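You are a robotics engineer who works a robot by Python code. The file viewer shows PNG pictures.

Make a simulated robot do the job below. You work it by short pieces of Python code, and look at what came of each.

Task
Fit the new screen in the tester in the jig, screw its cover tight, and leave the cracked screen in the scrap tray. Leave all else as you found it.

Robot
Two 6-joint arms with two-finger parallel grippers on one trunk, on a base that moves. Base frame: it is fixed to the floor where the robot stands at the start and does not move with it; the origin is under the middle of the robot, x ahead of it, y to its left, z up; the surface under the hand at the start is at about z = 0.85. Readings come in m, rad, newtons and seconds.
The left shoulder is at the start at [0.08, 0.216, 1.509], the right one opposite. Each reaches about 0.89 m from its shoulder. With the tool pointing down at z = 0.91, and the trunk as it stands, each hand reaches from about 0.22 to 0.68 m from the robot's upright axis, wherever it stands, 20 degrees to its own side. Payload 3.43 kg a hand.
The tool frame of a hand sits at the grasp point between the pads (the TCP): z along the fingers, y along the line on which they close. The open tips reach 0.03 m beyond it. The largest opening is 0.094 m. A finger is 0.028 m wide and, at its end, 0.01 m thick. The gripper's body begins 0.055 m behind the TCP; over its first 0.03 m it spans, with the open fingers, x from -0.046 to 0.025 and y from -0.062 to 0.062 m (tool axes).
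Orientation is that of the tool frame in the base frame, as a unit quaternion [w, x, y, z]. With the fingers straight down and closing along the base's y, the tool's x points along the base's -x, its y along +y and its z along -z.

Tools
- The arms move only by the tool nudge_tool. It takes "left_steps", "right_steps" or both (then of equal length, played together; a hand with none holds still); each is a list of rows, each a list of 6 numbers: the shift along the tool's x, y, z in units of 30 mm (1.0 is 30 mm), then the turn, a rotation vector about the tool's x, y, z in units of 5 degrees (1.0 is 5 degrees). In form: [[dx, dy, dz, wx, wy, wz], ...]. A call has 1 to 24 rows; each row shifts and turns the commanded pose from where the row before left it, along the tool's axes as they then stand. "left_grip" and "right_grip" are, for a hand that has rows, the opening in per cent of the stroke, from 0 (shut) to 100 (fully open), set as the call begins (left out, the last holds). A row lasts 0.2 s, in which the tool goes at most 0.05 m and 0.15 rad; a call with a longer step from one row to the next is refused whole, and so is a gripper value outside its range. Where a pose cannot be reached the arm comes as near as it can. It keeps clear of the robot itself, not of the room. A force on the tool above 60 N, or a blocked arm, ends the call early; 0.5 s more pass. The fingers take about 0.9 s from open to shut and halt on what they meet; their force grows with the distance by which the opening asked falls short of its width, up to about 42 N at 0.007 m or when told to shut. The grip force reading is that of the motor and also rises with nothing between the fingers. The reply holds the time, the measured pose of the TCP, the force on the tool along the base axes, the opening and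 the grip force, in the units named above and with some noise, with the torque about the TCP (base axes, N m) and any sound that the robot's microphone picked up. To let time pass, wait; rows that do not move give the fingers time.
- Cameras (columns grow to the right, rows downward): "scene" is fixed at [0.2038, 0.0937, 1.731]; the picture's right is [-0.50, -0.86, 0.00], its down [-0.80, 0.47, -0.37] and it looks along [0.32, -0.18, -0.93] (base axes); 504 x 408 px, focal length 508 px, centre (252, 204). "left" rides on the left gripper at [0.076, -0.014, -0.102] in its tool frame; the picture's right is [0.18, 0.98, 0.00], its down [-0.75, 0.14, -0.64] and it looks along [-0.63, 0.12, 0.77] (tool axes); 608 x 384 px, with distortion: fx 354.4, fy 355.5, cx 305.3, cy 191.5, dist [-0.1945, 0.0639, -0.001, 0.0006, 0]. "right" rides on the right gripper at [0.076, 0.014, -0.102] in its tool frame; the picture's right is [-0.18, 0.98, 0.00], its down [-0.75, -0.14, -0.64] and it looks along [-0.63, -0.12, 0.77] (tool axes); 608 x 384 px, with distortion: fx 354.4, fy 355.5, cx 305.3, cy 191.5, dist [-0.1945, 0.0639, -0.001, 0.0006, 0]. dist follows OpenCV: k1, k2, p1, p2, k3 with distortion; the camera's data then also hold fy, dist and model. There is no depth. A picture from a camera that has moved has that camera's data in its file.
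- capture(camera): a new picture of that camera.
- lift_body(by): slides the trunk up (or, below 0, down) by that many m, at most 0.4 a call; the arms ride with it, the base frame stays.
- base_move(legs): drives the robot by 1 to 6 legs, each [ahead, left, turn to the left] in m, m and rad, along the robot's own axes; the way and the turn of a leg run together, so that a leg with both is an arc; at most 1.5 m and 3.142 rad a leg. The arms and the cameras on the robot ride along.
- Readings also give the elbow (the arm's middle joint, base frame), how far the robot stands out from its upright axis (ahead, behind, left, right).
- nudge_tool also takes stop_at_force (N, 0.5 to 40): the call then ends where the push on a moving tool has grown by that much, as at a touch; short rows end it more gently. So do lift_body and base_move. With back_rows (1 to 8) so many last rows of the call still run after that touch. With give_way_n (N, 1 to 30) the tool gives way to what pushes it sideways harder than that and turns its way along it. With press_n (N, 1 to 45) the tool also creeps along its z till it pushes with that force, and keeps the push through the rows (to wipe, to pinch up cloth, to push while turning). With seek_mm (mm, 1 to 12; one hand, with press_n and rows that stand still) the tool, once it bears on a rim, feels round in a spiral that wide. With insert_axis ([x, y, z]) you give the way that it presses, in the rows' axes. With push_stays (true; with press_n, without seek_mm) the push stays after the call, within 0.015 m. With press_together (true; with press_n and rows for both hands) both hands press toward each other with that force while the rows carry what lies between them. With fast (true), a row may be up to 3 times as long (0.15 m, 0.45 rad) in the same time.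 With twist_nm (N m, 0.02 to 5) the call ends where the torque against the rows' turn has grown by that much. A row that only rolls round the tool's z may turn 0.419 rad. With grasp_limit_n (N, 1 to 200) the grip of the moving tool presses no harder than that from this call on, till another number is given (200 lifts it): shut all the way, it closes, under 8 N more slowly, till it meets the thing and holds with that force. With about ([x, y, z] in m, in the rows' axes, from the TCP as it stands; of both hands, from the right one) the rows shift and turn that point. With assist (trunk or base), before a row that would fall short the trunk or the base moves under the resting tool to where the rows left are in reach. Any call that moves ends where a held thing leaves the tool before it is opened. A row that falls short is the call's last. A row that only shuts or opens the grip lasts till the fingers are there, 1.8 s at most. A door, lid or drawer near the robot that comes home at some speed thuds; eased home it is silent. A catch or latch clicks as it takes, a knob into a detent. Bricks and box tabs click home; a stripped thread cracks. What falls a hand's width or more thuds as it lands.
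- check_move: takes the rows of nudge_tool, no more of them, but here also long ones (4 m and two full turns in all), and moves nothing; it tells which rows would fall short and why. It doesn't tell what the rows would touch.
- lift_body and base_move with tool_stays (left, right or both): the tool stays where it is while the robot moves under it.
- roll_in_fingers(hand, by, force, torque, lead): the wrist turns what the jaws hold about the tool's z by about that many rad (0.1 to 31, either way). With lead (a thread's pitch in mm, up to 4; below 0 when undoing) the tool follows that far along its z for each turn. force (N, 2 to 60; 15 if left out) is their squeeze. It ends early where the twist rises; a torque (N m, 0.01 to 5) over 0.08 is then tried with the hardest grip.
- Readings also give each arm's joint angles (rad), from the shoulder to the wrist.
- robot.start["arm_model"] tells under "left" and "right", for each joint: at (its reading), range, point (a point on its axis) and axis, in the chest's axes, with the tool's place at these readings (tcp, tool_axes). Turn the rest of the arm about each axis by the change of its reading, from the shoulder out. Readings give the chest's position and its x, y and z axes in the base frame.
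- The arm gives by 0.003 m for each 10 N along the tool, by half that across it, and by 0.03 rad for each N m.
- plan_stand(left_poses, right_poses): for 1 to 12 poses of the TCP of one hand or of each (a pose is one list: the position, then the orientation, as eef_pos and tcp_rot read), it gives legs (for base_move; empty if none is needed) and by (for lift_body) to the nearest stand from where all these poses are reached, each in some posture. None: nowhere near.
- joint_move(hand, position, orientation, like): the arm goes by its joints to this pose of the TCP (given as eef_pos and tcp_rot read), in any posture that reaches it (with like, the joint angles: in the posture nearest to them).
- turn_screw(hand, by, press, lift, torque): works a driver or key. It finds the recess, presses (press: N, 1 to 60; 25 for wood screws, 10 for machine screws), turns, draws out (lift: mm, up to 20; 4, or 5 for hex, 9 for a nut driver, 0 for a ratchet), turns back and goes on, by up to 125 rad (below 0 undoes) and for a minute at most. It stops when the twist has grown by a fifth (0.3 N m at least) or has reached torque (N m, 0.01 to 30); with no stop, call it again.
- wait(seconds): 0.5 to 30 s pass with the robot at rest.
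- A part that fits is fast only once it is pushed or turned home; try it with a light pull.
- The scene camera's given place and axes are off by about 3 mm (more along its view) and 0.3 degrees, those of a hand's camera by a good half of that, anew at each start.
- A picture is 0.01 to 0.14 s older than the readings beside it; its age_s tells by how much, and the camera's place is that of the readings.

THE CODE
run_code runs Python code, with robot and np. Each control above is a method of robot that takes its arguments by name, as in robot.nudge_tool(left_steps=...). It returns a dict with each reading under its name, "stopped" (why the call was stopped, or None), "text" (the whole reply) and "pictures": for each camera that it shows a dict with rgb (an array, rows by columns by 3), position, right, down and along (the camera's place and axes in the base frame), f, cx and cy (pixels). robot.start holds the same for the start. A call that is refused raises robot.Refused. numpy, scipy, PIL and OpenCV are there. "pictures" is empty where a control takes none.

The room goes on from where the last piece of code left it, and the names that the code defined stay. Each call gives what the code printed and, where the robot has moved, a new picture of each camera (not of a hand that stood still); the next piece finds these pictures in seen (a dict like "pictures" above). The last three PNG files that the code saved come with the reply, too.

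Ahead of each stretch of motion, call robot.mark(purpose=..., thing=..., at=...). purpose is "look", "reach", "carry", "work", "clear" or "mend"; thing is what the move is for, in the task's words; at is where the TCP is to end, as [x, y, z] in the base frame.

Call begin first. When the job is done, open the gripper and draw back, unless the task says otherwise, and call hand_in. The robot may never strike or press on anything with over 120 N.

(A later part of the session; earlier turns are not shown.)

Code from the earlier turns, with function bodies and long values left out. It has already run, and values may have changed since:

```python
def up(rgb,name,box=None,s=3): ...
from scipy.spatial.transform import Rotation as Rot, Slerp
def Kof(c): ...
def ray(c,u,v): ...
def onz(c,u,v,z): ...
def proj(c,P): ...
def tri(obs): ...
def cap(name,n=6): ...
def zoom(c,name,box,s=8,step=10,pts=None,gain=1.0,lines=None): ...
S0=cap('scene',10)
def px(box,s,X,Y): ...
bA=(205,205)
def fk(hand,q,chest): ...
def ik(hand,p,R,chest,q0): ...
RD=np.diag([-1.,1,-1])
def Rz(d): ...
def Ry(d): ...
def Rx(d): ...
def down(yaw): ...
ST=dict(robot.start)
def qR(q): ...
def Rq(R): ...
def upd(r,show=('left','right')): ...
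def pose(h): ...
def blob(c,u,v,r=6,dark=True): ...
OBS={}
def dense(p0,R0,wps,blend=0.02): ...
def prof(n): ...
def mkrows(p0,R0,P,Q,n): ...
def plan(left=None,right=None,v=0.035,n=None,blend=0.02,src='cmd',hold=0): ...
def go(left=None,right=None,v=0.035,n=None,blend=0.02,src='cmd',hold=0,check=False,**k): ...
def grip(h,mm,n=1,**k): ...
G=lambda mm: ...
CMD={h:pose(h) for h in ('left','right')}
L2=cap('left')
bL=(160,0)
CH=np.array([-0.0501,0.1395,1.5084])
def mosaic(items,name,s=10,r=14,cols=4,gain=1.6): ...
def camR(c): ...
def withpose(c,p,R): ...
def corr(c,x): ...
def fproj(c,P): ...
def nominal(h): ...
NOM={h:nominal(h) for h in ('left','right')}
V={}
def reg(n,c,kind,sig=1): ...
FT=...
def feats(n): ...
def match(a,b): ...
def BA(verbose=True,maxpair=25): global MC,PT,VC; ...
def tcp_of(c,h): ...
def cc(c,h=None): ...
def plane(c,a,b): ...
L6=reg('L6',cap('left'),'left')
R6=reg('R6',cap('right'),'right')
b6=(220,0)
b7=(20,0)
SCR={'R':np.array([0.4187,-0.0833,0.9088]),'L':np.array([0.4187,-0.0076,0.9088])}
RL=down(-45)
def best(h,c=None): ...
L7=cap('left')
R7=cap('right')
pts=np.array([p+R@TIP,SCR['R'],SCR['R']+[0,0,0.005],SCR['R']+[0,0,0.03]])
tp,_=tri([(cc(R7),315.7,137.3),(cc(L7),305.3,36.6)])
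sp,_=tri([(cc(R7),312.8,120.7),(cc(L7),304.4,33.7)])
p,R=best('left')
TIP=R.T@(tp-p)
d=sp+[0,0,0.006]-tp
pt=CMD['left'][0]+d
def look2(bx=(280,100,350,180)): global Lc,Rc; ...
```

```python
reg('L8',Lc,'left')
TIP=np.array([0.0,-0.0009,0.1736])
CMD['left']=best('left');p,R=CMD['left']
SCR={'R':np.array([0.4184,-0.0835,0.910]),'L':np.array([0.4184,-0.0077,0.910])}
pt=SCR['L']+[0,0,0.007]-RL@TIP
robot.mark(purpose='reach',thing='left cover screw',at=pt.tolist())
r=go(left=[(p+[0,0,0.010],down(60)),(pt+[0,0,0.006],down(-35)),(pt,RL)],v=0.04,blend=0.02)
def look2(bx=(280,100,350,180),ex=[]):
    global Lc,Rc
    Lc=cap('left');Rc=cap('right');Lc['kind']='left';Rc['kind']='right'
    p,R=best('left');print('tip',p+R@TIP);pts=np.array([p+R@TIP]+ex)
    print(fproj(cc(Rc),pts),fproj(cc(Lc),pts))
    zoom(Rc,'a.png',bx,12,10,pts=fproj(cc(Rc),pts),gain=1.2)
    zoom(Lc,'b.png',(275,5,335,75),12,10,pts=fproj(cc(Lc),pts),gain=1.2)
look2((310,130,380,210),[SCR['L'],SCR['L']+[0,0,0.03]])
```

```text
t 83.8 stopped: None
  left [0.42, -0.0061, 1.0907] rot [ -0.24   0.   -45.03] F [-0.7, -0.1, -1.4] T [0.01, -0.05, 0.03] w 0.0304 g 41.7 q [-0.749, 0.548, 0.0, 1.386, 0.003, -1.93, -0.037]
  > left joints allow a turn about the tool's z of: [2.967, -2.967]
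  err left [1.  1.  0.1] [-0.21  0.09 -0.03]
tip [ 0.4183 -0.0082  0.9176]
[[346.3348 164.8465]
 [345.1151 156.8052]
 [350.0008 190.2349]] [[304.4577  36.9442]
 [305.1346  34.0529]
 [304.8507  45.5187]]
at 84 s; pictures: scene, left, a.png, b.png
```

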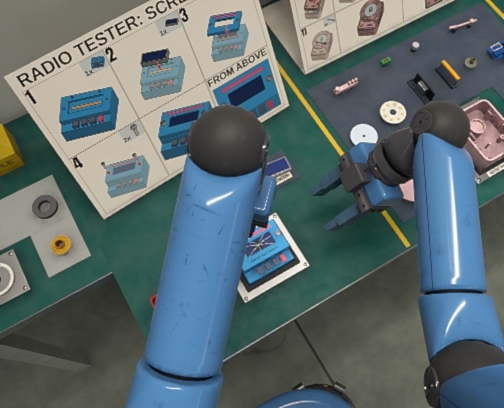

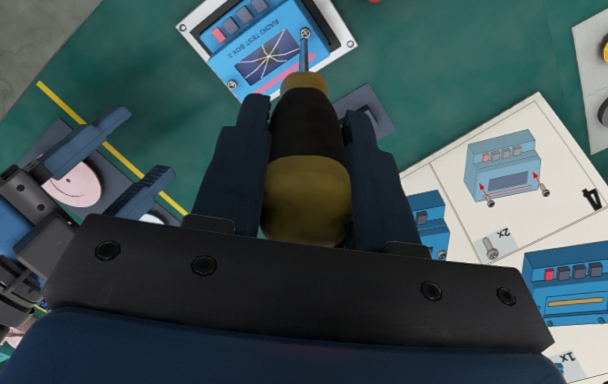

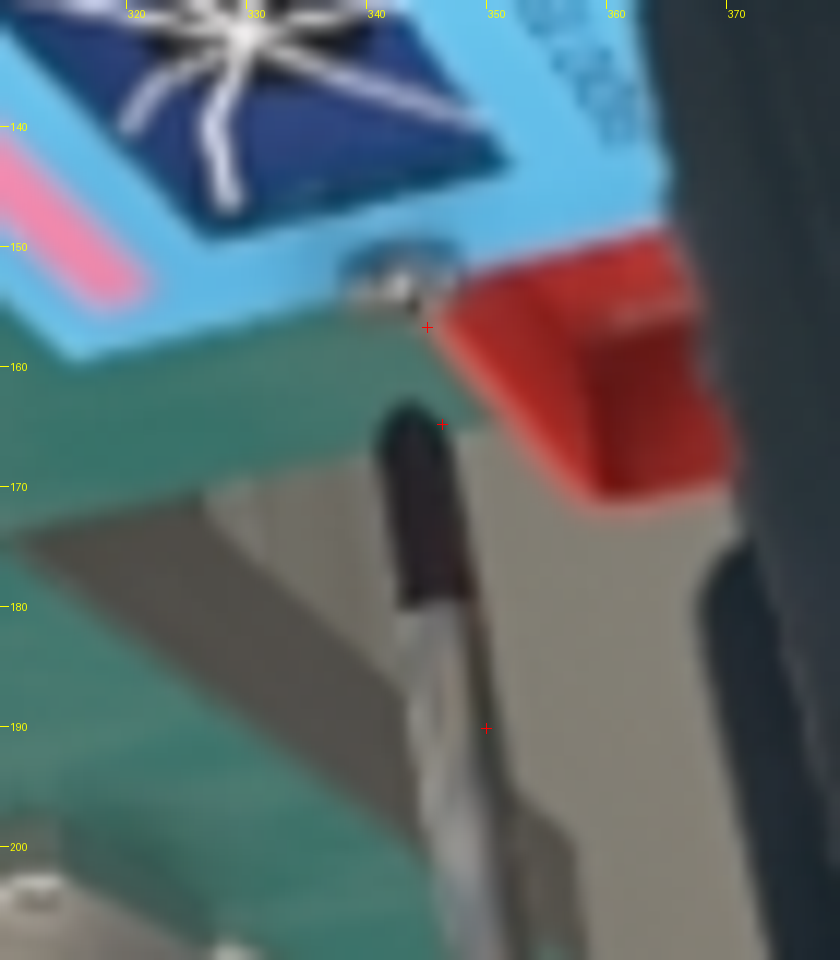

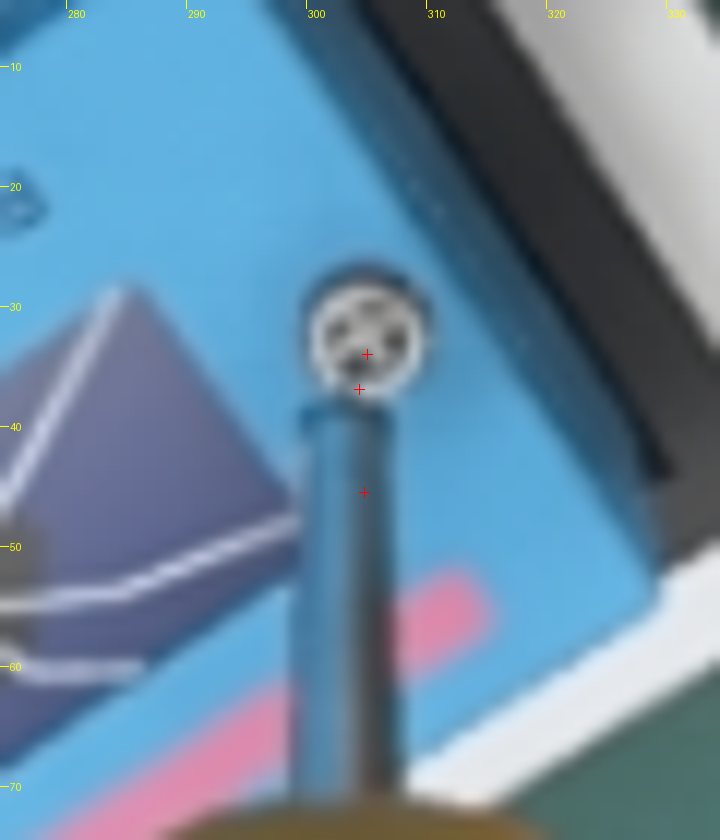

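```python
tp,e1=tri([(cc(Rc),343.5,162.8),(cc(Lc),303.3,36.5)]);sp,e2=tri([(cc(Rc),343.1,154.6),(cc(Lc),305.0,33.0)])
print(tp,sp,tp-sp,e1,e2)
reg('L9',Lc,'left');OBS['scwL'].append((Lc,305.0,33.0))
pt=CMD['left'][0]+(sp+[0,0,0.0055]-tp)
r=go(left=[(pt,RL)],n=1)
ABOVE_L=CMD['left']
robot.mark(purpose='work',thing='left cover screw',at=pt.tolist())
r=upd(robot.turn_screw(hand='left',by=-12,press=10,lift=4,torque=3.0),('left',))
look2((310,130,380,210))
```

```text
[ 0.4191 -0.0093  0.9154] [ 0.419  -0.0078  0.9075] [ 0.0001 -0.0014  0.0078] [0.0011167338570593872, 0.0011167338570593087] [0.0008168969796328632, 0.000816896979633095]
t 84.3 stopped: None
  left [0.4186, -0.0048, 1.089] rot [ -0.24  -0.12 -44.77] F [-0.1, -0.9, -1.2] T [-0.01, -0.01, -0.05] w 0.0304 g 42.0 q [-0.747, 0.543, 0.0, 1.386, 0.003, -1.927, -0.035]
  > left joints allow a turn about the tool's z of: [2.967, -2.967]
  err left [-0.3  0.8  0.7] [-0.26 -0.02  0.23]
t 136.4 stopped: None
  left [0.4185, -0.0064, 1.0821] rot [ 0.12  0.58 30.13] F [-0.6, -0.1, -2.4] T [-0.02, -0.04, 0.0] w 0.0297 g 42.2 q [-0.747, 0.546, 0.0, 1.36, 0.009, -1.913, 1.274]
  > turned: -11.973
tip [ 0.4173 -0.0074  0.9087]
[[343.5802 154.2317]] [[304.2093  35.8508]]
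at 136 s; pictures: scene, left, a.png, b.png
```

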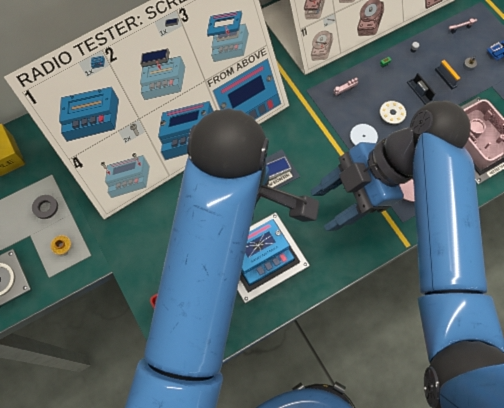

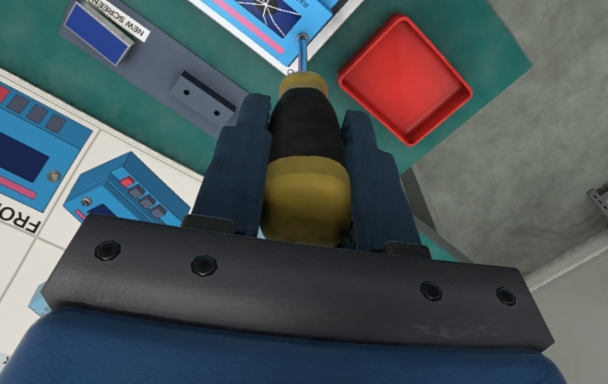

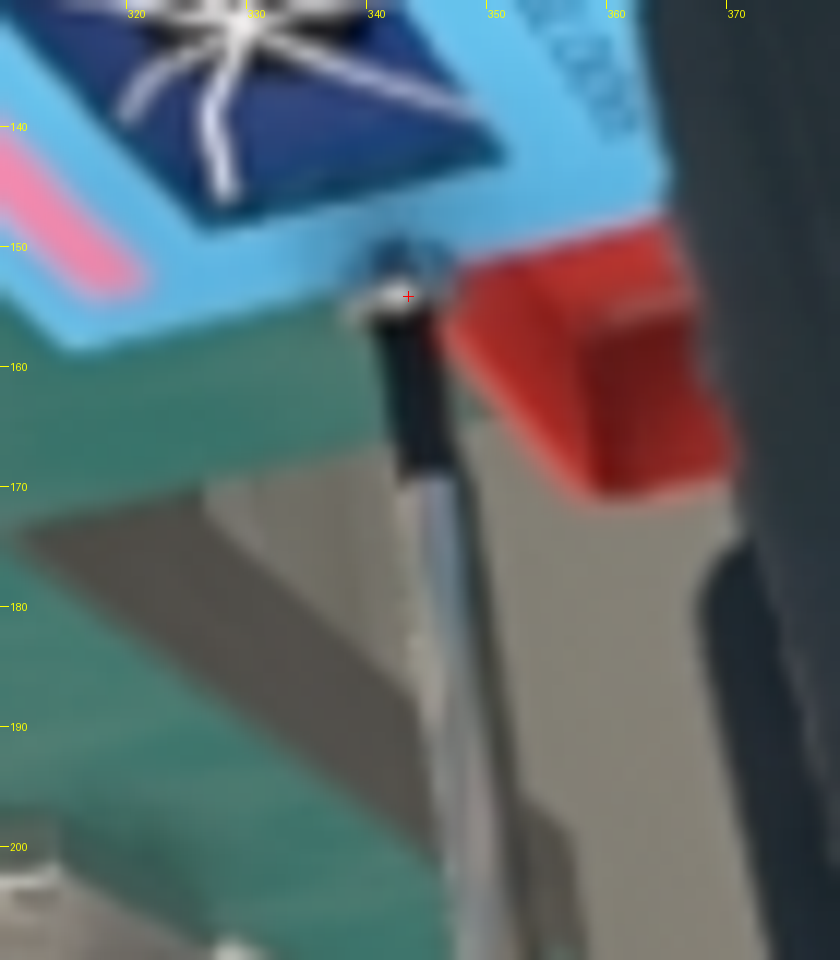

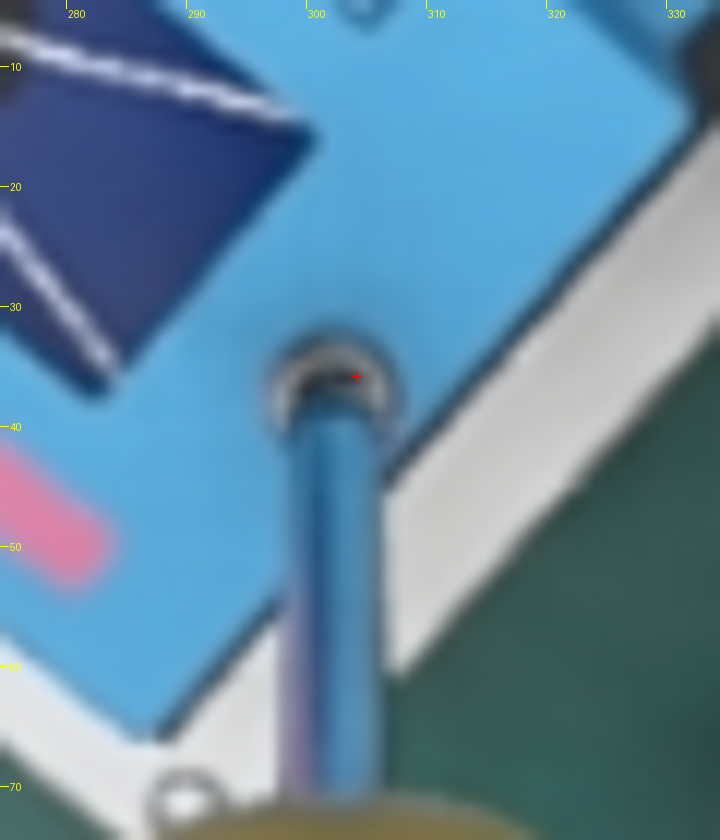

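```python
reg('L10',Lc,'left');OBS['holeR'].append((Lc,*blob(Lc,186,92,4)));OBS['holeL'].append((Lc,*blob(Lc,217.5,113,4)))
OBS['holeR'].append((V['L8'],*blob(V['L8'],186,79,4)));OBS['holeL'].append((V['L8'],*blob(V['L8'],198.5,111,4)))
def camat(h,p,R):
    c=corr(NOM[h],MC[h]);return withpose(c,np.array(p)+R@c['position'],R@camR(c))
for P,yaw,tilt in [((0.47,0.21,1.08),-55,20),((0.48,0.19,1.07),-55,25),((0.48,0.2,1.07),-60,25)]:
    R=Rz(yaw)@Ry(-tilt)@RD;c=camat('left',P,R)
    print(P,'tip',P+R@TIP,'cam',c['position'],np.round(fproj(c,np.array([SCR['L'],SCR['R'],PT['holeL'],PT['holeR'],[0.42,-0.2,0.86]]))).tolist(),ik('left',np.array(P),R,CH,ST['left_joint angles']))
BA()
for k,p in PT.items(): print(k,p)
```

```text
(0.47, 0.21, 1.08) tip [0.5033 0.1608 0.9169] cam [0.3981 0.2903 1.1502] [[121.0, 84.0], [98.0, 120.0], [223.0, 116.0], [208.0, 129.0], [89.0, 131.0]] (array([-0.2161,  0.2049,  0.    ,  1.8374,  0.2388, -1.7751, -0.6637]), np.float64(1.5792029257055335e-11), np.float64(0.23199793167976424))
(0.48, 0.19, 1.07) tip [0.5213 0.1294 0.9127] cam [0.4048 0.275  1.1306] [[115.0, 55.0], [93.0, 93.0], [227.0, 88.0], [211.0, 102.0], [85.0, 105.0]] (array([-0.2312,  0.195 ,  0.    ,  1.7952,  0.2863, -1.6523, -0.6564]), np.float64(2.3490190973597143e-11), np.float64(0.35484387071015244))
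(0.48, 0.2, 1.07) tip [0.5159 0.136  0.9127] cam [0.4125 0.2912 1.1306] [[128.0, 73.0], [111.0, 110.0], [238.0, 98.0], [224.0, 112.0], [107.0, 120.0]] (array([-0.1946,  0.2036,  0.    ,  1.7836,  0.326 , -1.6835, -0.7657]), np.float64(1.6161183662720928e-10), np.float64(0.3236003857260661))
tracks 1492 median px 0.12276764612818483 finger [0.0134 0.0304 0.001 ] [-0.2 -0.   0.2  0.1 -0.2  0.2  0.1  0.6 -0.1 -0.5  0.1 -0.   0.2  0.3  0.2 -0.2  0.1 -0.2 -0.5 -0.3]
left [ 1.3  1.  -0.6  0.4  0.  -3.3] +- [0.2 0.5 0.5 1.1 1.1 0.9]
right [ 1.9  1.6 -0.   4.6  0.9  4.2] +- [0.2 0.5 0.4 1.6 1.5 1. ]
scene [-0.5 -2.2  7.  -1.3  2.4  0.1] +- [1.6 1.9 1.4 2.1 1.8 1.1]
L0 [-0.2  0.8 -0.1 -2.2 -0.9  0.1]
L1 [-0.3  0.5 -0.2  0.7 -0.8  0.2]
L2 [-0.4 -0.2 -0.3  0.7 -0.6 -0.4]
L3 [ 0.1 -0.2  0.   1.   0.1  0.5]
R0 [-0.  -0.2  0.3  0.3 -0.1 -0.2]
R1 [ 0.5 -0.5  0.5  0.2 -0.1 -0.9]
R2 [ 0.2 -0.1 -0.2  0.2  0.3 -0. ]
R3 [0.3 0.1 0.1 0.1 1.2 0.2]
S0 [-0. -0.  0.  0. -0.  0.]
S1 [ 0.  0.  0. -0.  0. -0.]
L6 [-0.2  0.4 -0.2 -1.2 -0.4  1. ]
R6 [-0.3 -0.5 -0.2  1.3 -0.8  0.2]
L8 [ 0.3  0.1 -0.1  0.1  0.7 -0.7]
L9 [ 0.3  0.   0.5 -0.7  0.2 -0.2]
L10 [ 0.2 -0.  -0.1  1.1  0.9 -0.2]
holeR [ 0.5393 -0.0536  0.8667]
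holeL [ 0.5394 -0.0177  0.8666]
matFR [ 0.5737 -0.1895  0.8531]
matFL [0.5733 0.0091 0.8524]
matNL [0.508  0.0086 0.8517]
matNR [ 0.508  -0.1892  0.8517]
labNL [ 0.5278 -0.113   0.8535]
scrFL [ 0.5567 -0.1219  0.872 ]
scrFR [ 0.5505 -0.1811  0.872 ]
scrNR [ 0.5236 -0.178   0.8715]
scrNL [ 0.5293 -0.1191  0.8719]
hang [ 0.5485 -0.2507  0.8826]
covFL [ 0.4459 -0.0014  0.9057]
covFR [ 0.4464 -0.0894  0.9053]
covNR [ 0.3911 -0.0893  0.9051]
covNL [ 0.3905 -0.0005  0.9077]
scwL [ 0.4189 -0.0076  0.909 ]
scwR [ 0.4188 -0.0833  0.9092]
jigFL [0.468  0.0195 0.856 ]
jigNR [ 0.3522 -0.1106  0.8593]
jigFR [ 0.4673 -0.1106  0.858 ]
star [ 0.4189 -0.0445  0.9031]
winFR [ 0.4301 -0.0723  0.9058]
winNL [ 0.4075 -0.0183  0.9055]
winFL [ 0.4301 -0.0182  0.9057]
winNR [ 0.4073 -0.0725  0.9058]
at 136 s; pictures: none, as the robot has not moved
```

```python
SCR={'R':np.array([0.4186,-0.0834,0.9092]),'L':np.array([0.4187,-0.0077,0.9092])}
ZC=0.9055;FTZ=0.0305
CMD['left']=best('left');p,R=CMD['left']
print(best('right'),CMD['right'])
PARK=(np.array([0.48,0.235,1.085]),Rz(-55)@Ry(-25)@RD)
pt=np.r_[SCR['R'][:2],ZC+FTZ+0.014]
a=dict(left=[(p+[0,0,0.018],R),(p+[0.01,0.03,0.024],Rz(15)@Ry(-4)@RD),PARK],right=[(pt+[0,-0.01,0.025],Rz(48)@Ry(-2)@RD),(pt,down(45))],blend=0.012)
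go(**a,check=True)
robot.mark(purpose='reach',thing='right cover screw',at=pt.tolist())
r=go(**a,right_grip=G(22))
def shots():
    global Lc,Rc
    Lc=cap('left');Rc=cap('right');Lc['kind']='left';Rc['kind']='right'
def box_at(c,P,w,h=None):
    u,v=fproj(cc(c),np.array(P))[0];h=h or w;return (int(u-w),int(v-h),int(u+w),int(v+h))
def view(P,ex=[],wr=60,wl=35):
    shots();p,R=best('right');print('R tcp',p,'tipmid',p+R@[0,0,FTZ],'tilt',R[:,2]);pts=np.array([P,p+R@[0,0,FTZ]]+list(ex))
    print(np.round(fproj(cc(Rc),pts),1).tolist(),np.round(fproj(cc(Lc),pts),1).tolist())
    zoom(Rc,'a.png',box_at(Rc,P,wr),480/wr,10,pts=fproj(cc(Rc),pts),gain=1.3)
    zoom(Lc,'b.png',box_at(Lc,P,wl),420/wl,10,pts=fproj(cc(Lc),pts),gain=1.3)
view(SCR['R']+[0,0,0.0018])
```

```text
(array([ 0.3988, -0.175 ,  0.9759]), array([[-0.1706, -0.9773,  0.1258],
       [-0.7991,  0.2119,  0.5625],
       [-0.5764, -0.0045, -0.8171]])) (array([ 0.4  , -0.175,  0.975]), array([[-0.1703, -0.9781,  0.1193],
       [-0.8013,  0.2079,  0.561 ],
       [-0.5736, -0.    , -0.8192]]))
16 rows; every row is in reach
t 140.1 stopped: None
  left [0.4799, 0.2362, 1.0847] rot [-11.89 -23.3  -54.16] F [-0.4, -0.8, -0.3] T [0.02, 0.01, 0.0] w 0.0297 g 41.9 q [-0.12, 0.185, 0.0, 1.861, 0.325, -1.731, -0.738]
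  right [0.4193, -0.0828, 0.9504] rot [-0.12 -0.24 44.67] F [0.0, 0.5, -0.1] T [0.0, 0.01, -0.03] w 0.0224 g 0.1 q [0.019, 0.086, 0.0, 1.618, 0.0, -1.7, -0.799]
  > left joints allow a turn about the tool's z of: [2.269, -3.665]
  > right joints allow a turn about the tool's z of: [3.665, -2.094]
  err left [-0.1  1.2 -0.3] [-0.02 -0.27 -0.03]
  err right [0.7 0.6 0.4] [-0.02 -0.26 -0.33]
R tcp [ 0.4184 -0.0826  0.9512] tipmid [ 0.4185 -0.0826  0.9207] tilt [ 0.004  -0.0001 -1.    ]
[[296.7, 118.0], [298.0, 129.4]] [[86.0, 100.7], [83.1, 107.0]]
at 140 s; pictures: scene, right, left, a.png, b.png
```

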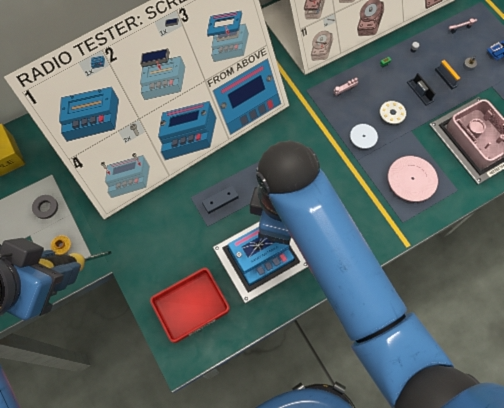

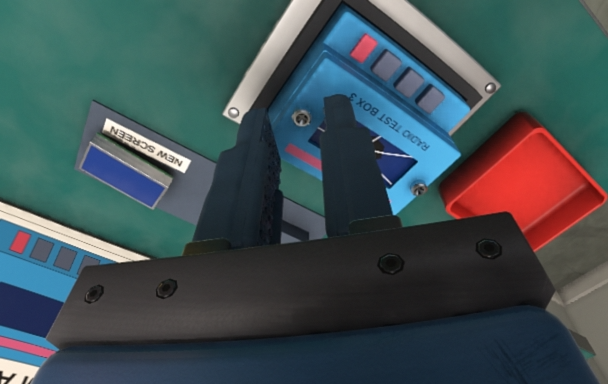

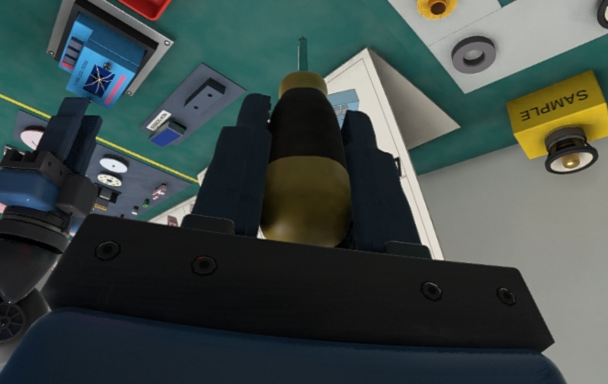

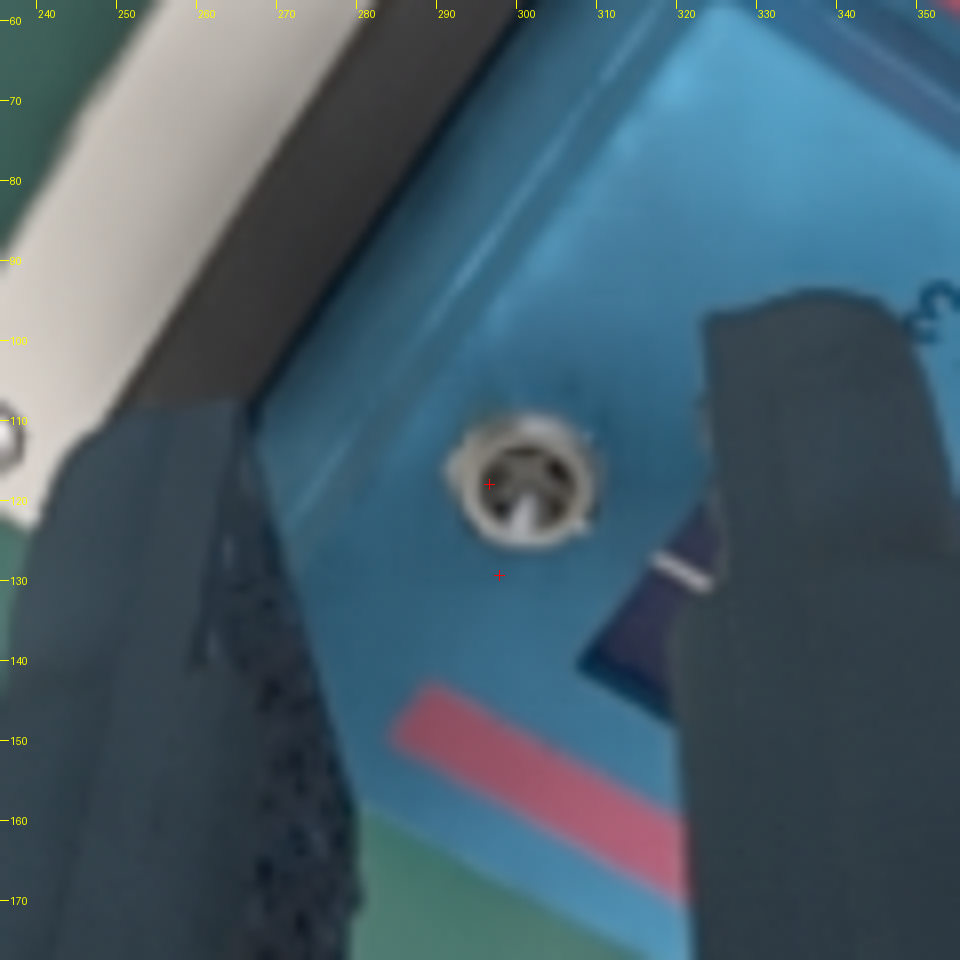

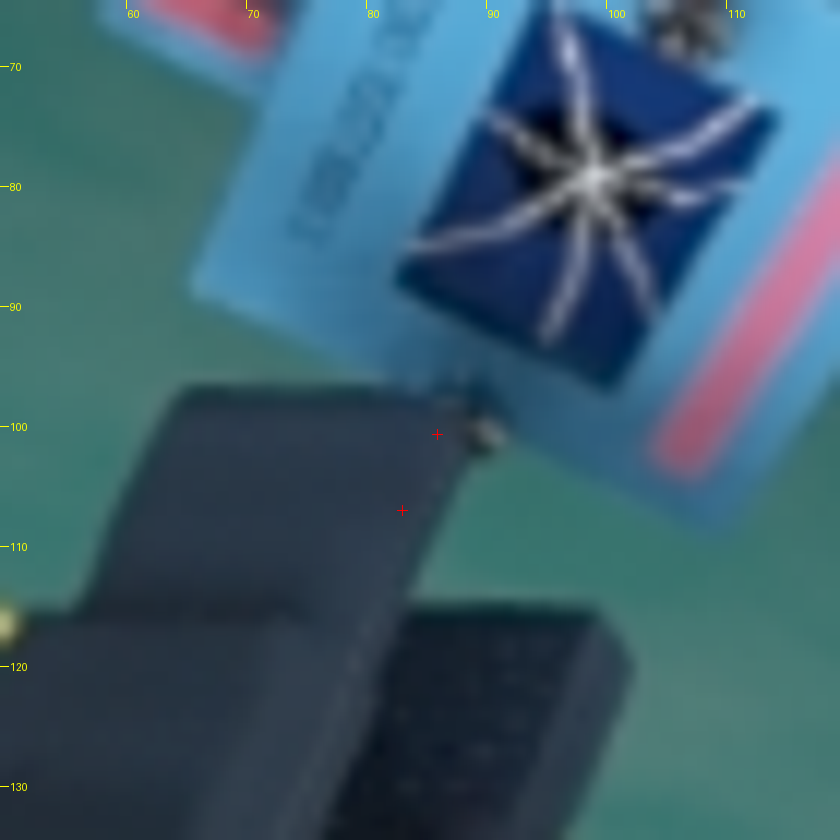

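```python
def intool(h,u,v,z): return onz(corr(NOM[h],MC[h]),u,v,z)
for z in (0.038,0.040,0.042): print(intool('right',301.3,118.8,z), np.linalg.norm(intool('right',291.5,118,z+.002)-intool('right',310.5,116,z+.002)))
R11=reg('R11',Rc,'right');L11=reg('L11',Lc,'left')
ks=['covFL','covFR','covNR','covNL','scwL','winFR','winNL','winFL','jigFR','scrFL','scrFR','scrNR','scrNL','matNR','matFR','labNL']
uv=fproj(cc(Rc),np.array([PT[k] for k in ks]));print(dict(zip(ks,np.round(uv,1).tolist())))
mosaic([(Rc,*x) for x in uv],'a.png',gain=1.2)
```

```text
[0.0013 0.0007 0.038 ] 0.00860138769215722
[0.0003 0.0005 0.04  ] 0.008721791049403701
[-0.0008  0.0002  0.042 ] 0.008842194406650185
{'covFL': [387.6, 218.6], 'covFR': [256.5, 148.1], 'covNR': [320.8, 57.4], 'covNL': [460.7, 157.5], 'scwL': [414.0, 188.3], 'winFR': [303.0, 141.6], 'winNL': [413.4, 161.0], 'winFL': [384.8, 189.2], 'jigFR': [218.8, 114.5], 'scrFL': [150.2, 209.6], 'scrFR': [75.0, 167.9], 'scrNR': [87.0, 141.2], 'scrNL': [165.8, 187.0], 'matNR': [90.3, 100.5], 'matFR': [71.4, 168.9], 'labNL': [181.6, 173.2]}
at 140 s; pictures: a.png
```

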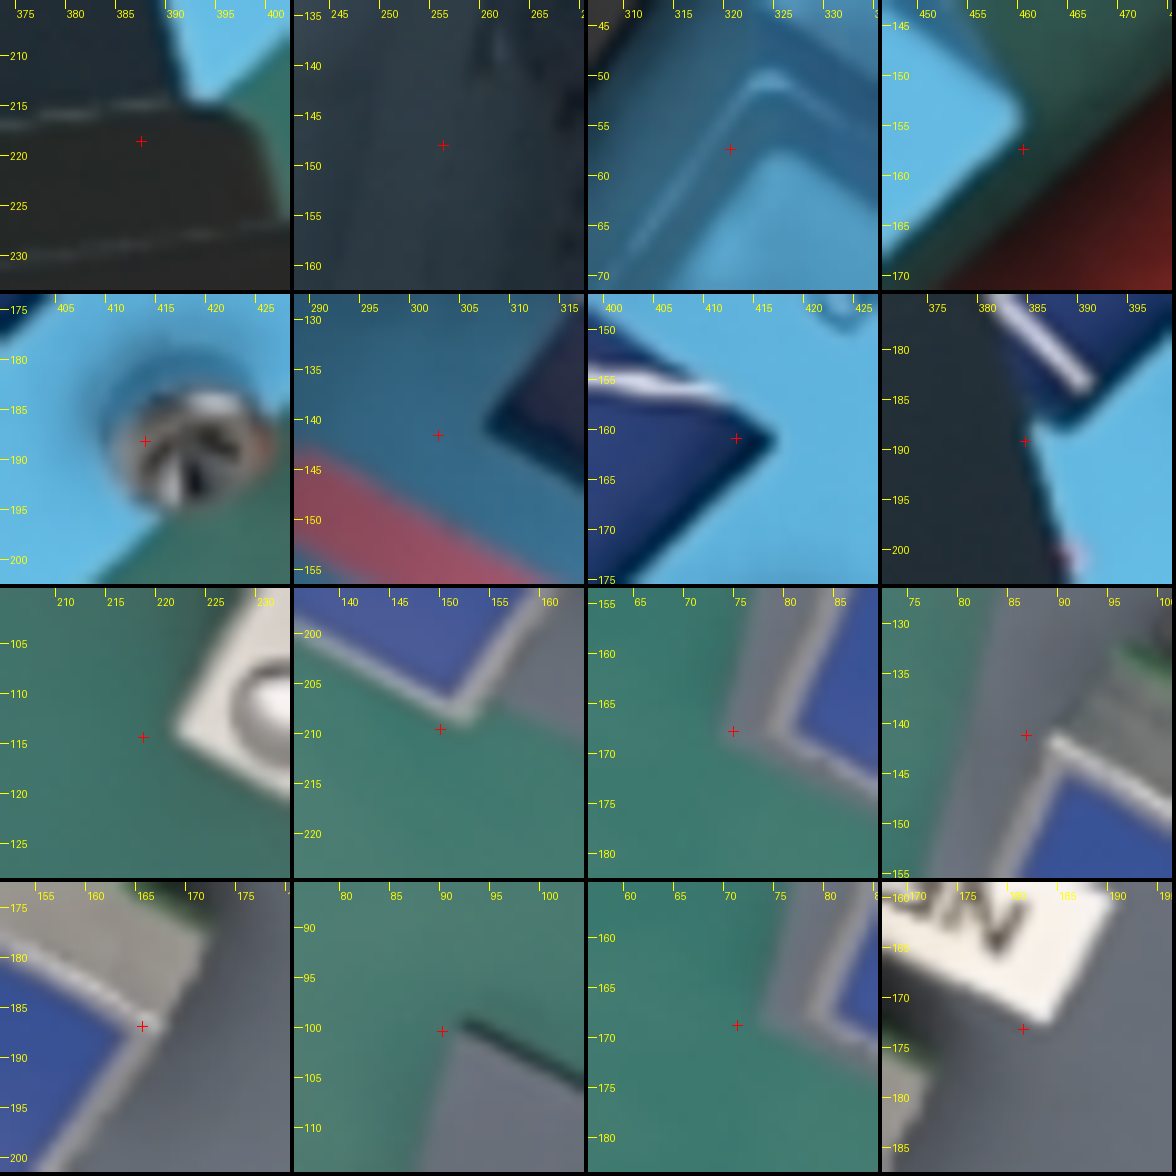

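```python
def setbest(c,h):
    p,R=best(h,c);c.update(withpose(c,p+R@NOM[h]['position'],R@camR(NOM[h])))
def shots():
    global Lc,Rc
    Lc=cap('left');Rc=cap('right');Lc['kind']='left';Rc['kind']='right';setbest(Lc,'left');setbest(Rc,'right')
setbest(R11,'right');setbest(L11,'left')
for n in V:
    if V[n]['kind']!='scene' and n not in ('R11','L11'): V[n]['sig']=1.6 if n not in ('L1','R1') else 2.2
for k,uv in dict(covNR=(325.3,56.7),winFR=(307.3,141.0),winNL=(417.8,160.9),winFL=(388.9,188.8),jigFR=(221.5,114.2),scrFL=(153.1,209.9),scrFR=(78.0,168.3),scrNR=(89.4,140.9),scrNL=(168.7,186.8),matNR=(92.3,100.2),matFR=(73.3,168.8),labNL=(184.1,173.1),covNL=(461.2,154.2)).items(): OBS[k].append((R11,*uv))
b=box_at(L11,SCR['R']+[0,0,0.0018],35);b=(50,65)
OBS['star'].append((L11,98.9,79.1));OBS['winNR'].append((L11,82.2,88.3));OBS['winFR'].append((L11,100.4,97.4));OBS['winFL'].append((L11,114.6,73.8))
FT+=[('right',.0224,-1,265.5,107.2),('right',.0224,1,323.0,96.7)]
BA(False)
print(MC)
for k,p in PT.items(): print(k,p)
def tcp_true(c,h):
    m=corr(NOM[h],MC[h]);R=camR(c)@camR(m).T;return c['position']-R@m['position'],R
p,R=tcp_true(VC['R11'],'right');print(p,R[:,2],p+R@[0,0,FTZ],CMD['right'][0])
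print(onz(VC['R11'],301.3,118.8,0.911),onz(VC['R11'],418.8,190,0.9105))
```

```text
{'left': array([ 0.0012,  0.0008, -0.0008,  0.0001,  0.0006, -0.0033]), 'right': array([ 0.0018,  0.0013, -0.0002,  0.0032,  0.0006,  0.0044]), 'scene': array([-0.0001, -0.0018,  0.0052, -0.0012,  0.0015,  0.0007])}
holeR [ 0.5396 -0.0532  0.866 ]
holeL [ 0.5397 -0.0173  0.8659]
matFR [ 0.574  -0.1896  0.8524]
matFL [0.5738 0.0096 0.8517]
matNL [0.5083 0.0092 0.8511]
matNR [ 0.5081 -0.1893  0.8511]
labNL [ 0.528  -0.1128  0.8528]
scrFL [ 0.5571 -0.1216  0.8713]
scrFR [ 0.551  -0.1809  0.8711]
scrNR [ 0.5238 -0.178   0.8707]
scrNL [ 0.5296 -0.1188  0.8711]
hang [ 0.5487 -0.2507  0.8821]
covFL [ 0.4459 -0.0009  0.9051]
covFR [ 0.4464 -0.0891  0.9047]
covNR [ 0.3909 -0.089   0.9044]
covNL [ 0.391  -0.0006  0.9042]
scwL [ 0.4188 -0.0071  0.9084]
scwR [ 0.4187 -0.0831  0.9085]
jigFL [0.4681 0.02   0.8551]
jigNR [ 0.352  -0.1104  0.8584]
jigFR [ 0.4675 -0.1105  0.8573]
star [ 0.4188 -0.0441  0.9023]
winFR [ 0.4299 -0.0719  0.9051]
winNL [ 0.4074 -0.0177  0.905 ]
winFL [ 0.4299 -0.0176  0.905 ]
winNR [ 0.4072 -0.0722  0.905 ]
[ 0.419  -0.0828  0.9511] [ 0.0046 -0.0003 -1.    ] [ 0.4191 -0.0828  0.9206] [ 0.4186 -0.0834  0.95  ]
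[ 0.4186 -0.0828  0.911 ] [ 0.4186 -0.0074  0.9105]
at 140 s; pictures: none, as the robot has not moved
```

```python
ZC=0.905
SCR={'R':np.array([0.4186,-0.0829,0.9087]),'L':np.array([0.4187,-0.0072,0.9087])}
pt=CMD['right'][0]+[-0.0005,0,-0.0142]
r=go(right=[(pt,down(45))],n=3,right_grip=G(17),stop_at_force=4)
GR_R=CMD['right']
print(best('right'))
if not r['stopped']:
    robot.mark(purpose='work',thing='right cover screw',at=pt.tolist())
    r=upd(robot.roll_in_fingers(hand='right',by=-31,force=15,lead=-0.8),('right',))
view(SCR['R']+[0,0,0.005])
```

```text
t 141.2 stopped: None
  right [0.419, -0.0833, 0.9371] rot [-0.12 -0.24 44.67] F [0.7, -0.5, 1.0] T [-0.05, 0.01, 0.03] w 0.0175 g 0.1 q [0.019, 0.084, 0.0, 1.576, 0.0, -1.656, -0.801]
  > right joints allow a turn about the tool's z of: [3.665, -2.094]
  err right [0.9 0.1 1.3] [-0.02 -0.26 -0.33]
(array([ 0.4181, -0.0831,  0.9377]), array([[-0.7101, -0.704 ,  0.0039],
       [-0.7041,  0.7101, -0.0008],
       [-0.0022, -0.0033, -1.    ]]))
t 198.3 stopped: it has come off its thread and is still held
  right [0.4191, -0.0811, 0.9436] rot [  0.3   0.3 145.7] F [-0.3, 1.2, -0.3] T [0.0, -0.01, 0.0] w 0.0076 g 25.9 q [0.017, 0.093, 0.0, 1.59, -0.002, -1.684, -2.559]
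  > fingers rolled: -20.595
  > strokes: 8
  > stopped: it has come off its thread and is still held
R tcp [ 0.42   -0.0822  0.945 ] tipmid [ 0.4199 -0.0823  0.9145] tilt [-0.0029 -0.0016 -1.    ]
[[303.6, 130.4], [300.5, 130.4]] [[85.3, 102.6], [86.3, 103.5]]
at 198 s; pictures: scene, right, a.png, b.png
```

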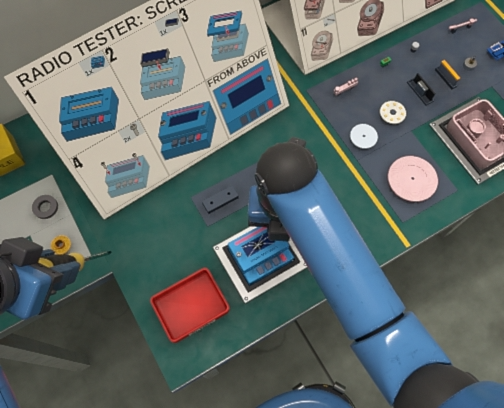

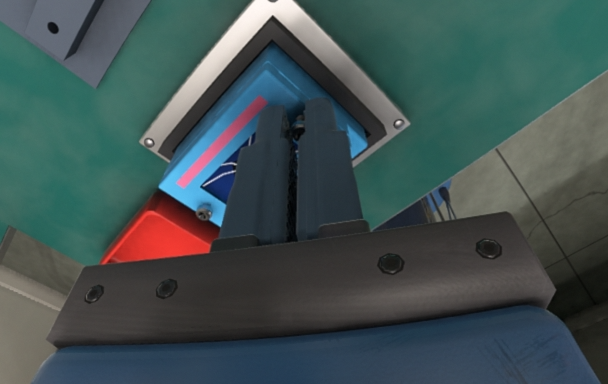

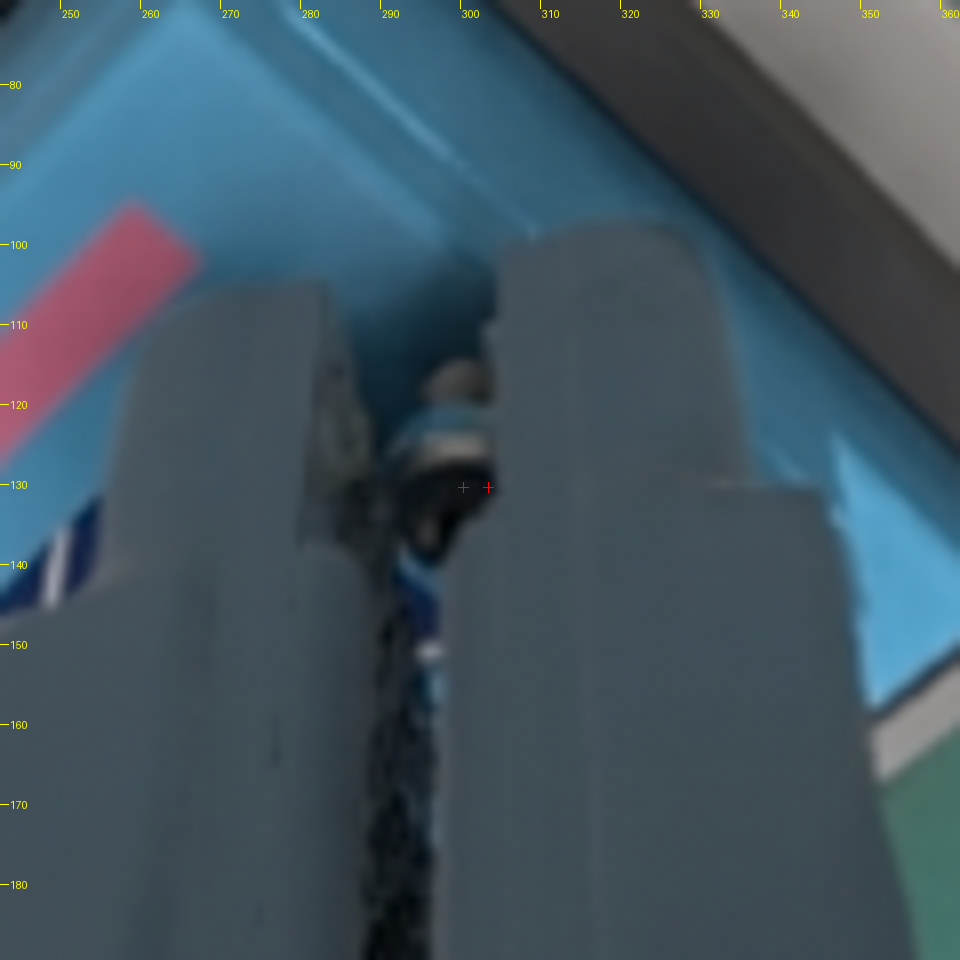

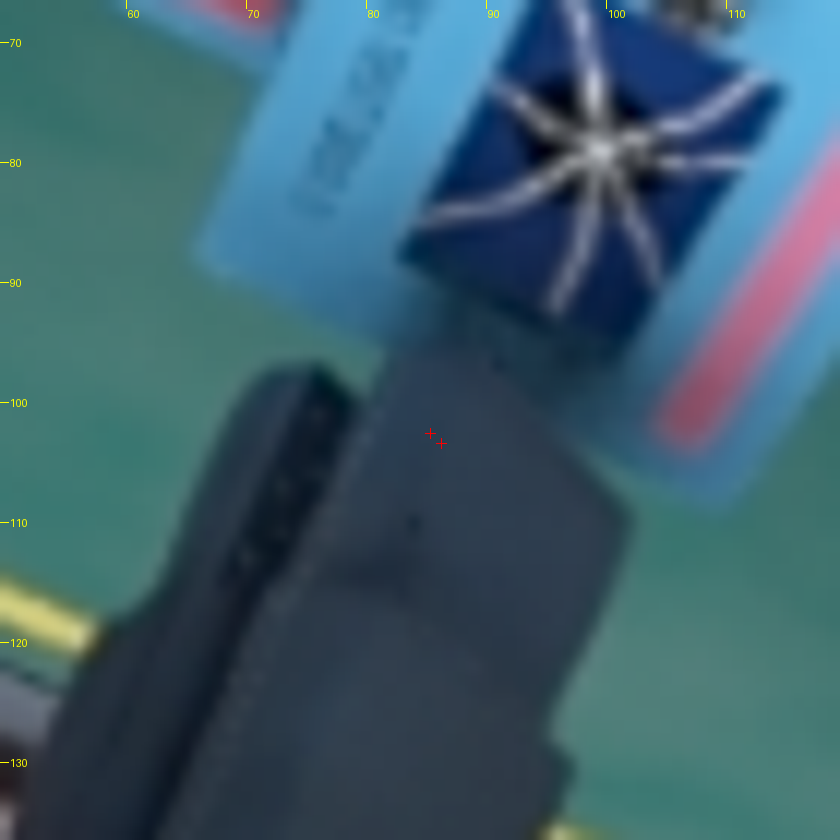

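```python
CMD['right']=best('right');p,R=CMD['right'];OUT_R=(p,R);R12=Rc
HOLE={'R':np.array([0.5396,-0.0532,0.866]),'L':np.array([0.5397,-0.0173,0.866])}
pt=HOLE['R']+[0,0,FTZ+0.023]
robot.mark(purpose='carry',thing='right cover screw',at=pt.tolist())
r=go(right=[(p+[0,0,0.032],R),(np.r_[pt[:2]-[0.02,0.005],p[2]+0.028],down(98)),(pt+[0,0,0.015],down(90)),(pt,down(90))],v=0.028,blend=0.012)
view(HOLE['R'],wr=50,wl=25)
```

```text
t 201.9 stopped: None
  right [0.5392, -0.055, 0.9197] rot [ 0.25 -0.25 89.84] F [0.7, 0.7, 0.4] T [-0.02, 0.02, -0.03] w 0.0076 g 26.3 q [-0.04, 0.48, 0.0, 0.956, 0.005, -1.435, -1.529]
  > right joints allow a turn about the tool's z of: [4.538, -1.396]
  err right [-0.4 -1.8  0.2] [ 0.32 -0.   -0.16]
R tcp [ 0.5398 -0.0546  0.9196] tipmid [ 0.5398 -0.0544  0.8891] tilt [ 0.0001  0.0051 -1.    ]
[[301.8, 108.4], [300.5, 130.4]] [[194.5, 106.7], [190.1, 121.4]]
at 202 s; pictures: scene, right, a.png, b.png
```

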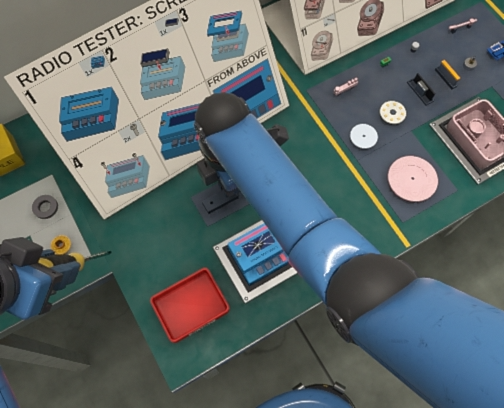

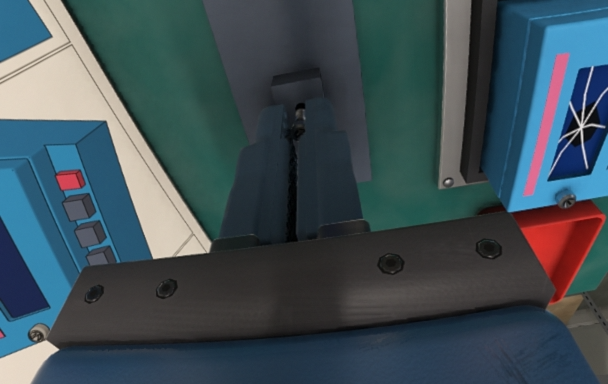

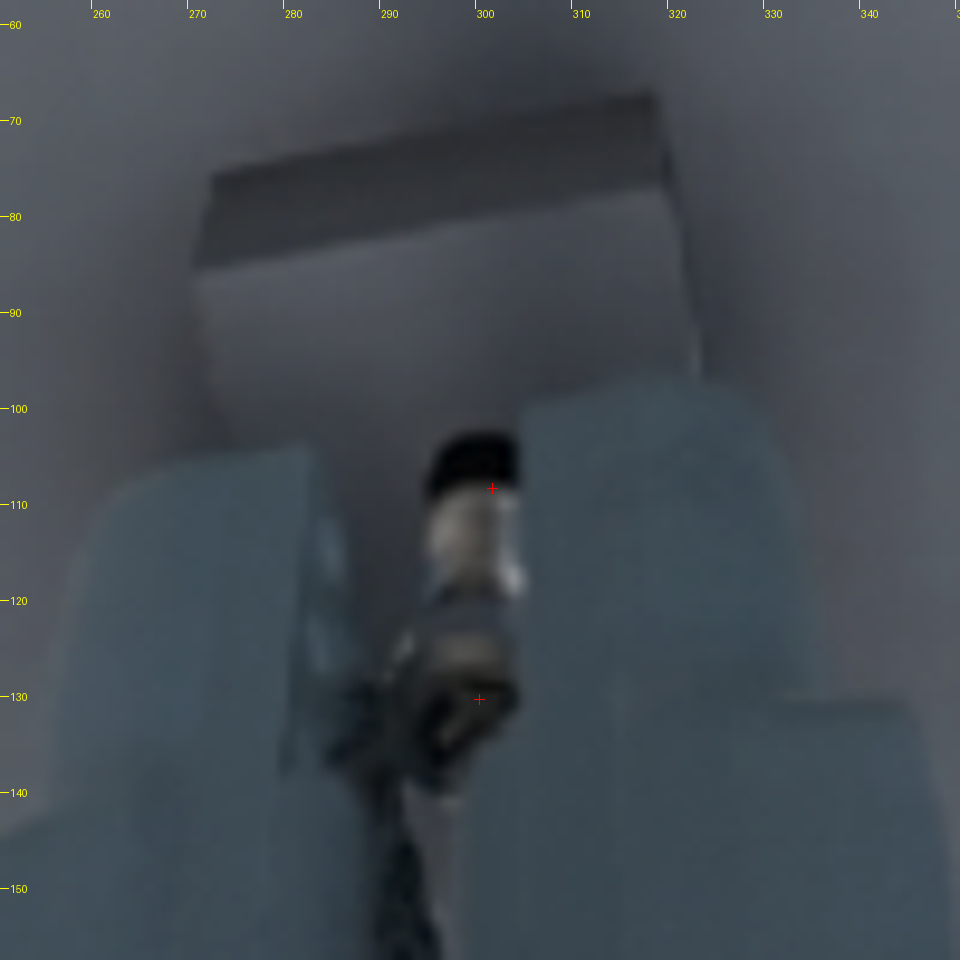

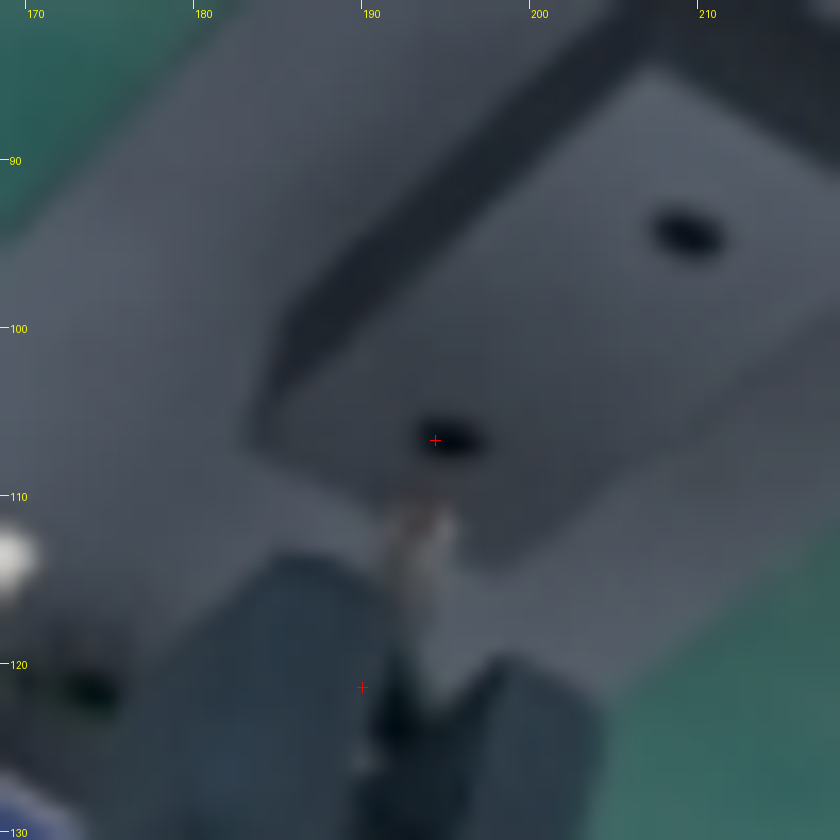

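```python
tp,e1=tri([(cc(Rc),300.3,112.4),(cc(Lc),193.6,111.4)]);hp,e2=tri([(cc(Rc),300.5,107.7),(cc(Lc),195.4,106.8)])
p,R=best('right')
print(tp,hp,tp-hp,e1,e2,R.T@(tp-p))
for z in (0.043,0.045,0.047): print(intool('right',300.3,112.4,z))
print('hole in tool',intool('right',300.5,107.7,p[2]-0.866), 'head',intool('right',299.5,132.5,0.027))
print('hole in cover, from out-pose',intool('right',300.5,120.3,OUT_R[0][2]-ZC))
```

```text
[ 0.5404 -0.0544  0.8725] [ 0.5406 -0.0532  0.8653] [-0.0002 -0.0011  0.0071] [0.00032174809888502187, 0.0003217480988847698] [0.0003393993413002212, 0.00033939934130037804] [ 0.     -0.0005  0.0471]
[0.0022 0.0002 0.043 ]
[0.0012 0.     0.045 ]
[ 0.0002 -0.0002  0.047 ]
hole in tool [-0.0006 -0.0003  0.0536] head [ 0.0011 -0.0002  0.027 ]
hole in cover, from out-pose [-0.0002 -0.0001  0.04  ]
at 202 s; pictures: none, as the robot has not moved
```

```python
p,R=CMD['right'];p0=best('right')[0]
r=go(right=[(p+[0.0002,0.0010,-0.004],R),(p+[0.0002,0.0010,-0.0215],R)],n=9,blend=0.002,stop_at_force=3)
print('went',best('right')[0]-p0)
view(HOLE['R'],wr=50,wl=25)
```

```text
t 204.5 stopped: stopped in row 9 (right hand): the force on the tool changed by as much as was asked; the commanded pose now lies on the row's line, as far along as the tool got
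  right [0.5412, -0.0521, 0.8989] rot [ 0.38 -0.13 89.84] F [0.1, -0.2, 0.8] T [-0.04, 0.01, -0.01] w 0.0076 g 26.2 q [-0.044, 0.508, 0.0, 0.841, 0.005, -1.349, -1.525]
  > right joints allow a turn about the tool's z of: [4.538, -1.396]
  > stopped in row 9 (right hand): the force on the tool changed by as much as was asked; the commanded pose now lies on the row's line, as far along as the tool got
  err right [1.4 0.1 0.9] [ 0.32  0.16 -0.16]
went [-0.0001  0.0024 -0.0205]
R tcp [ 0.5397 -0.0522  0.8991] tipmid [ 0.5396 -0.052   0.8686] tilt [-0.0017  0.0052 -1.    ]
[[300.1, 125.1], [300.5, 130.4]] [[194.6, 106.7], [194.6, 107.9]]
at 204 s; pictures: scene, right, a.png, b.png
```

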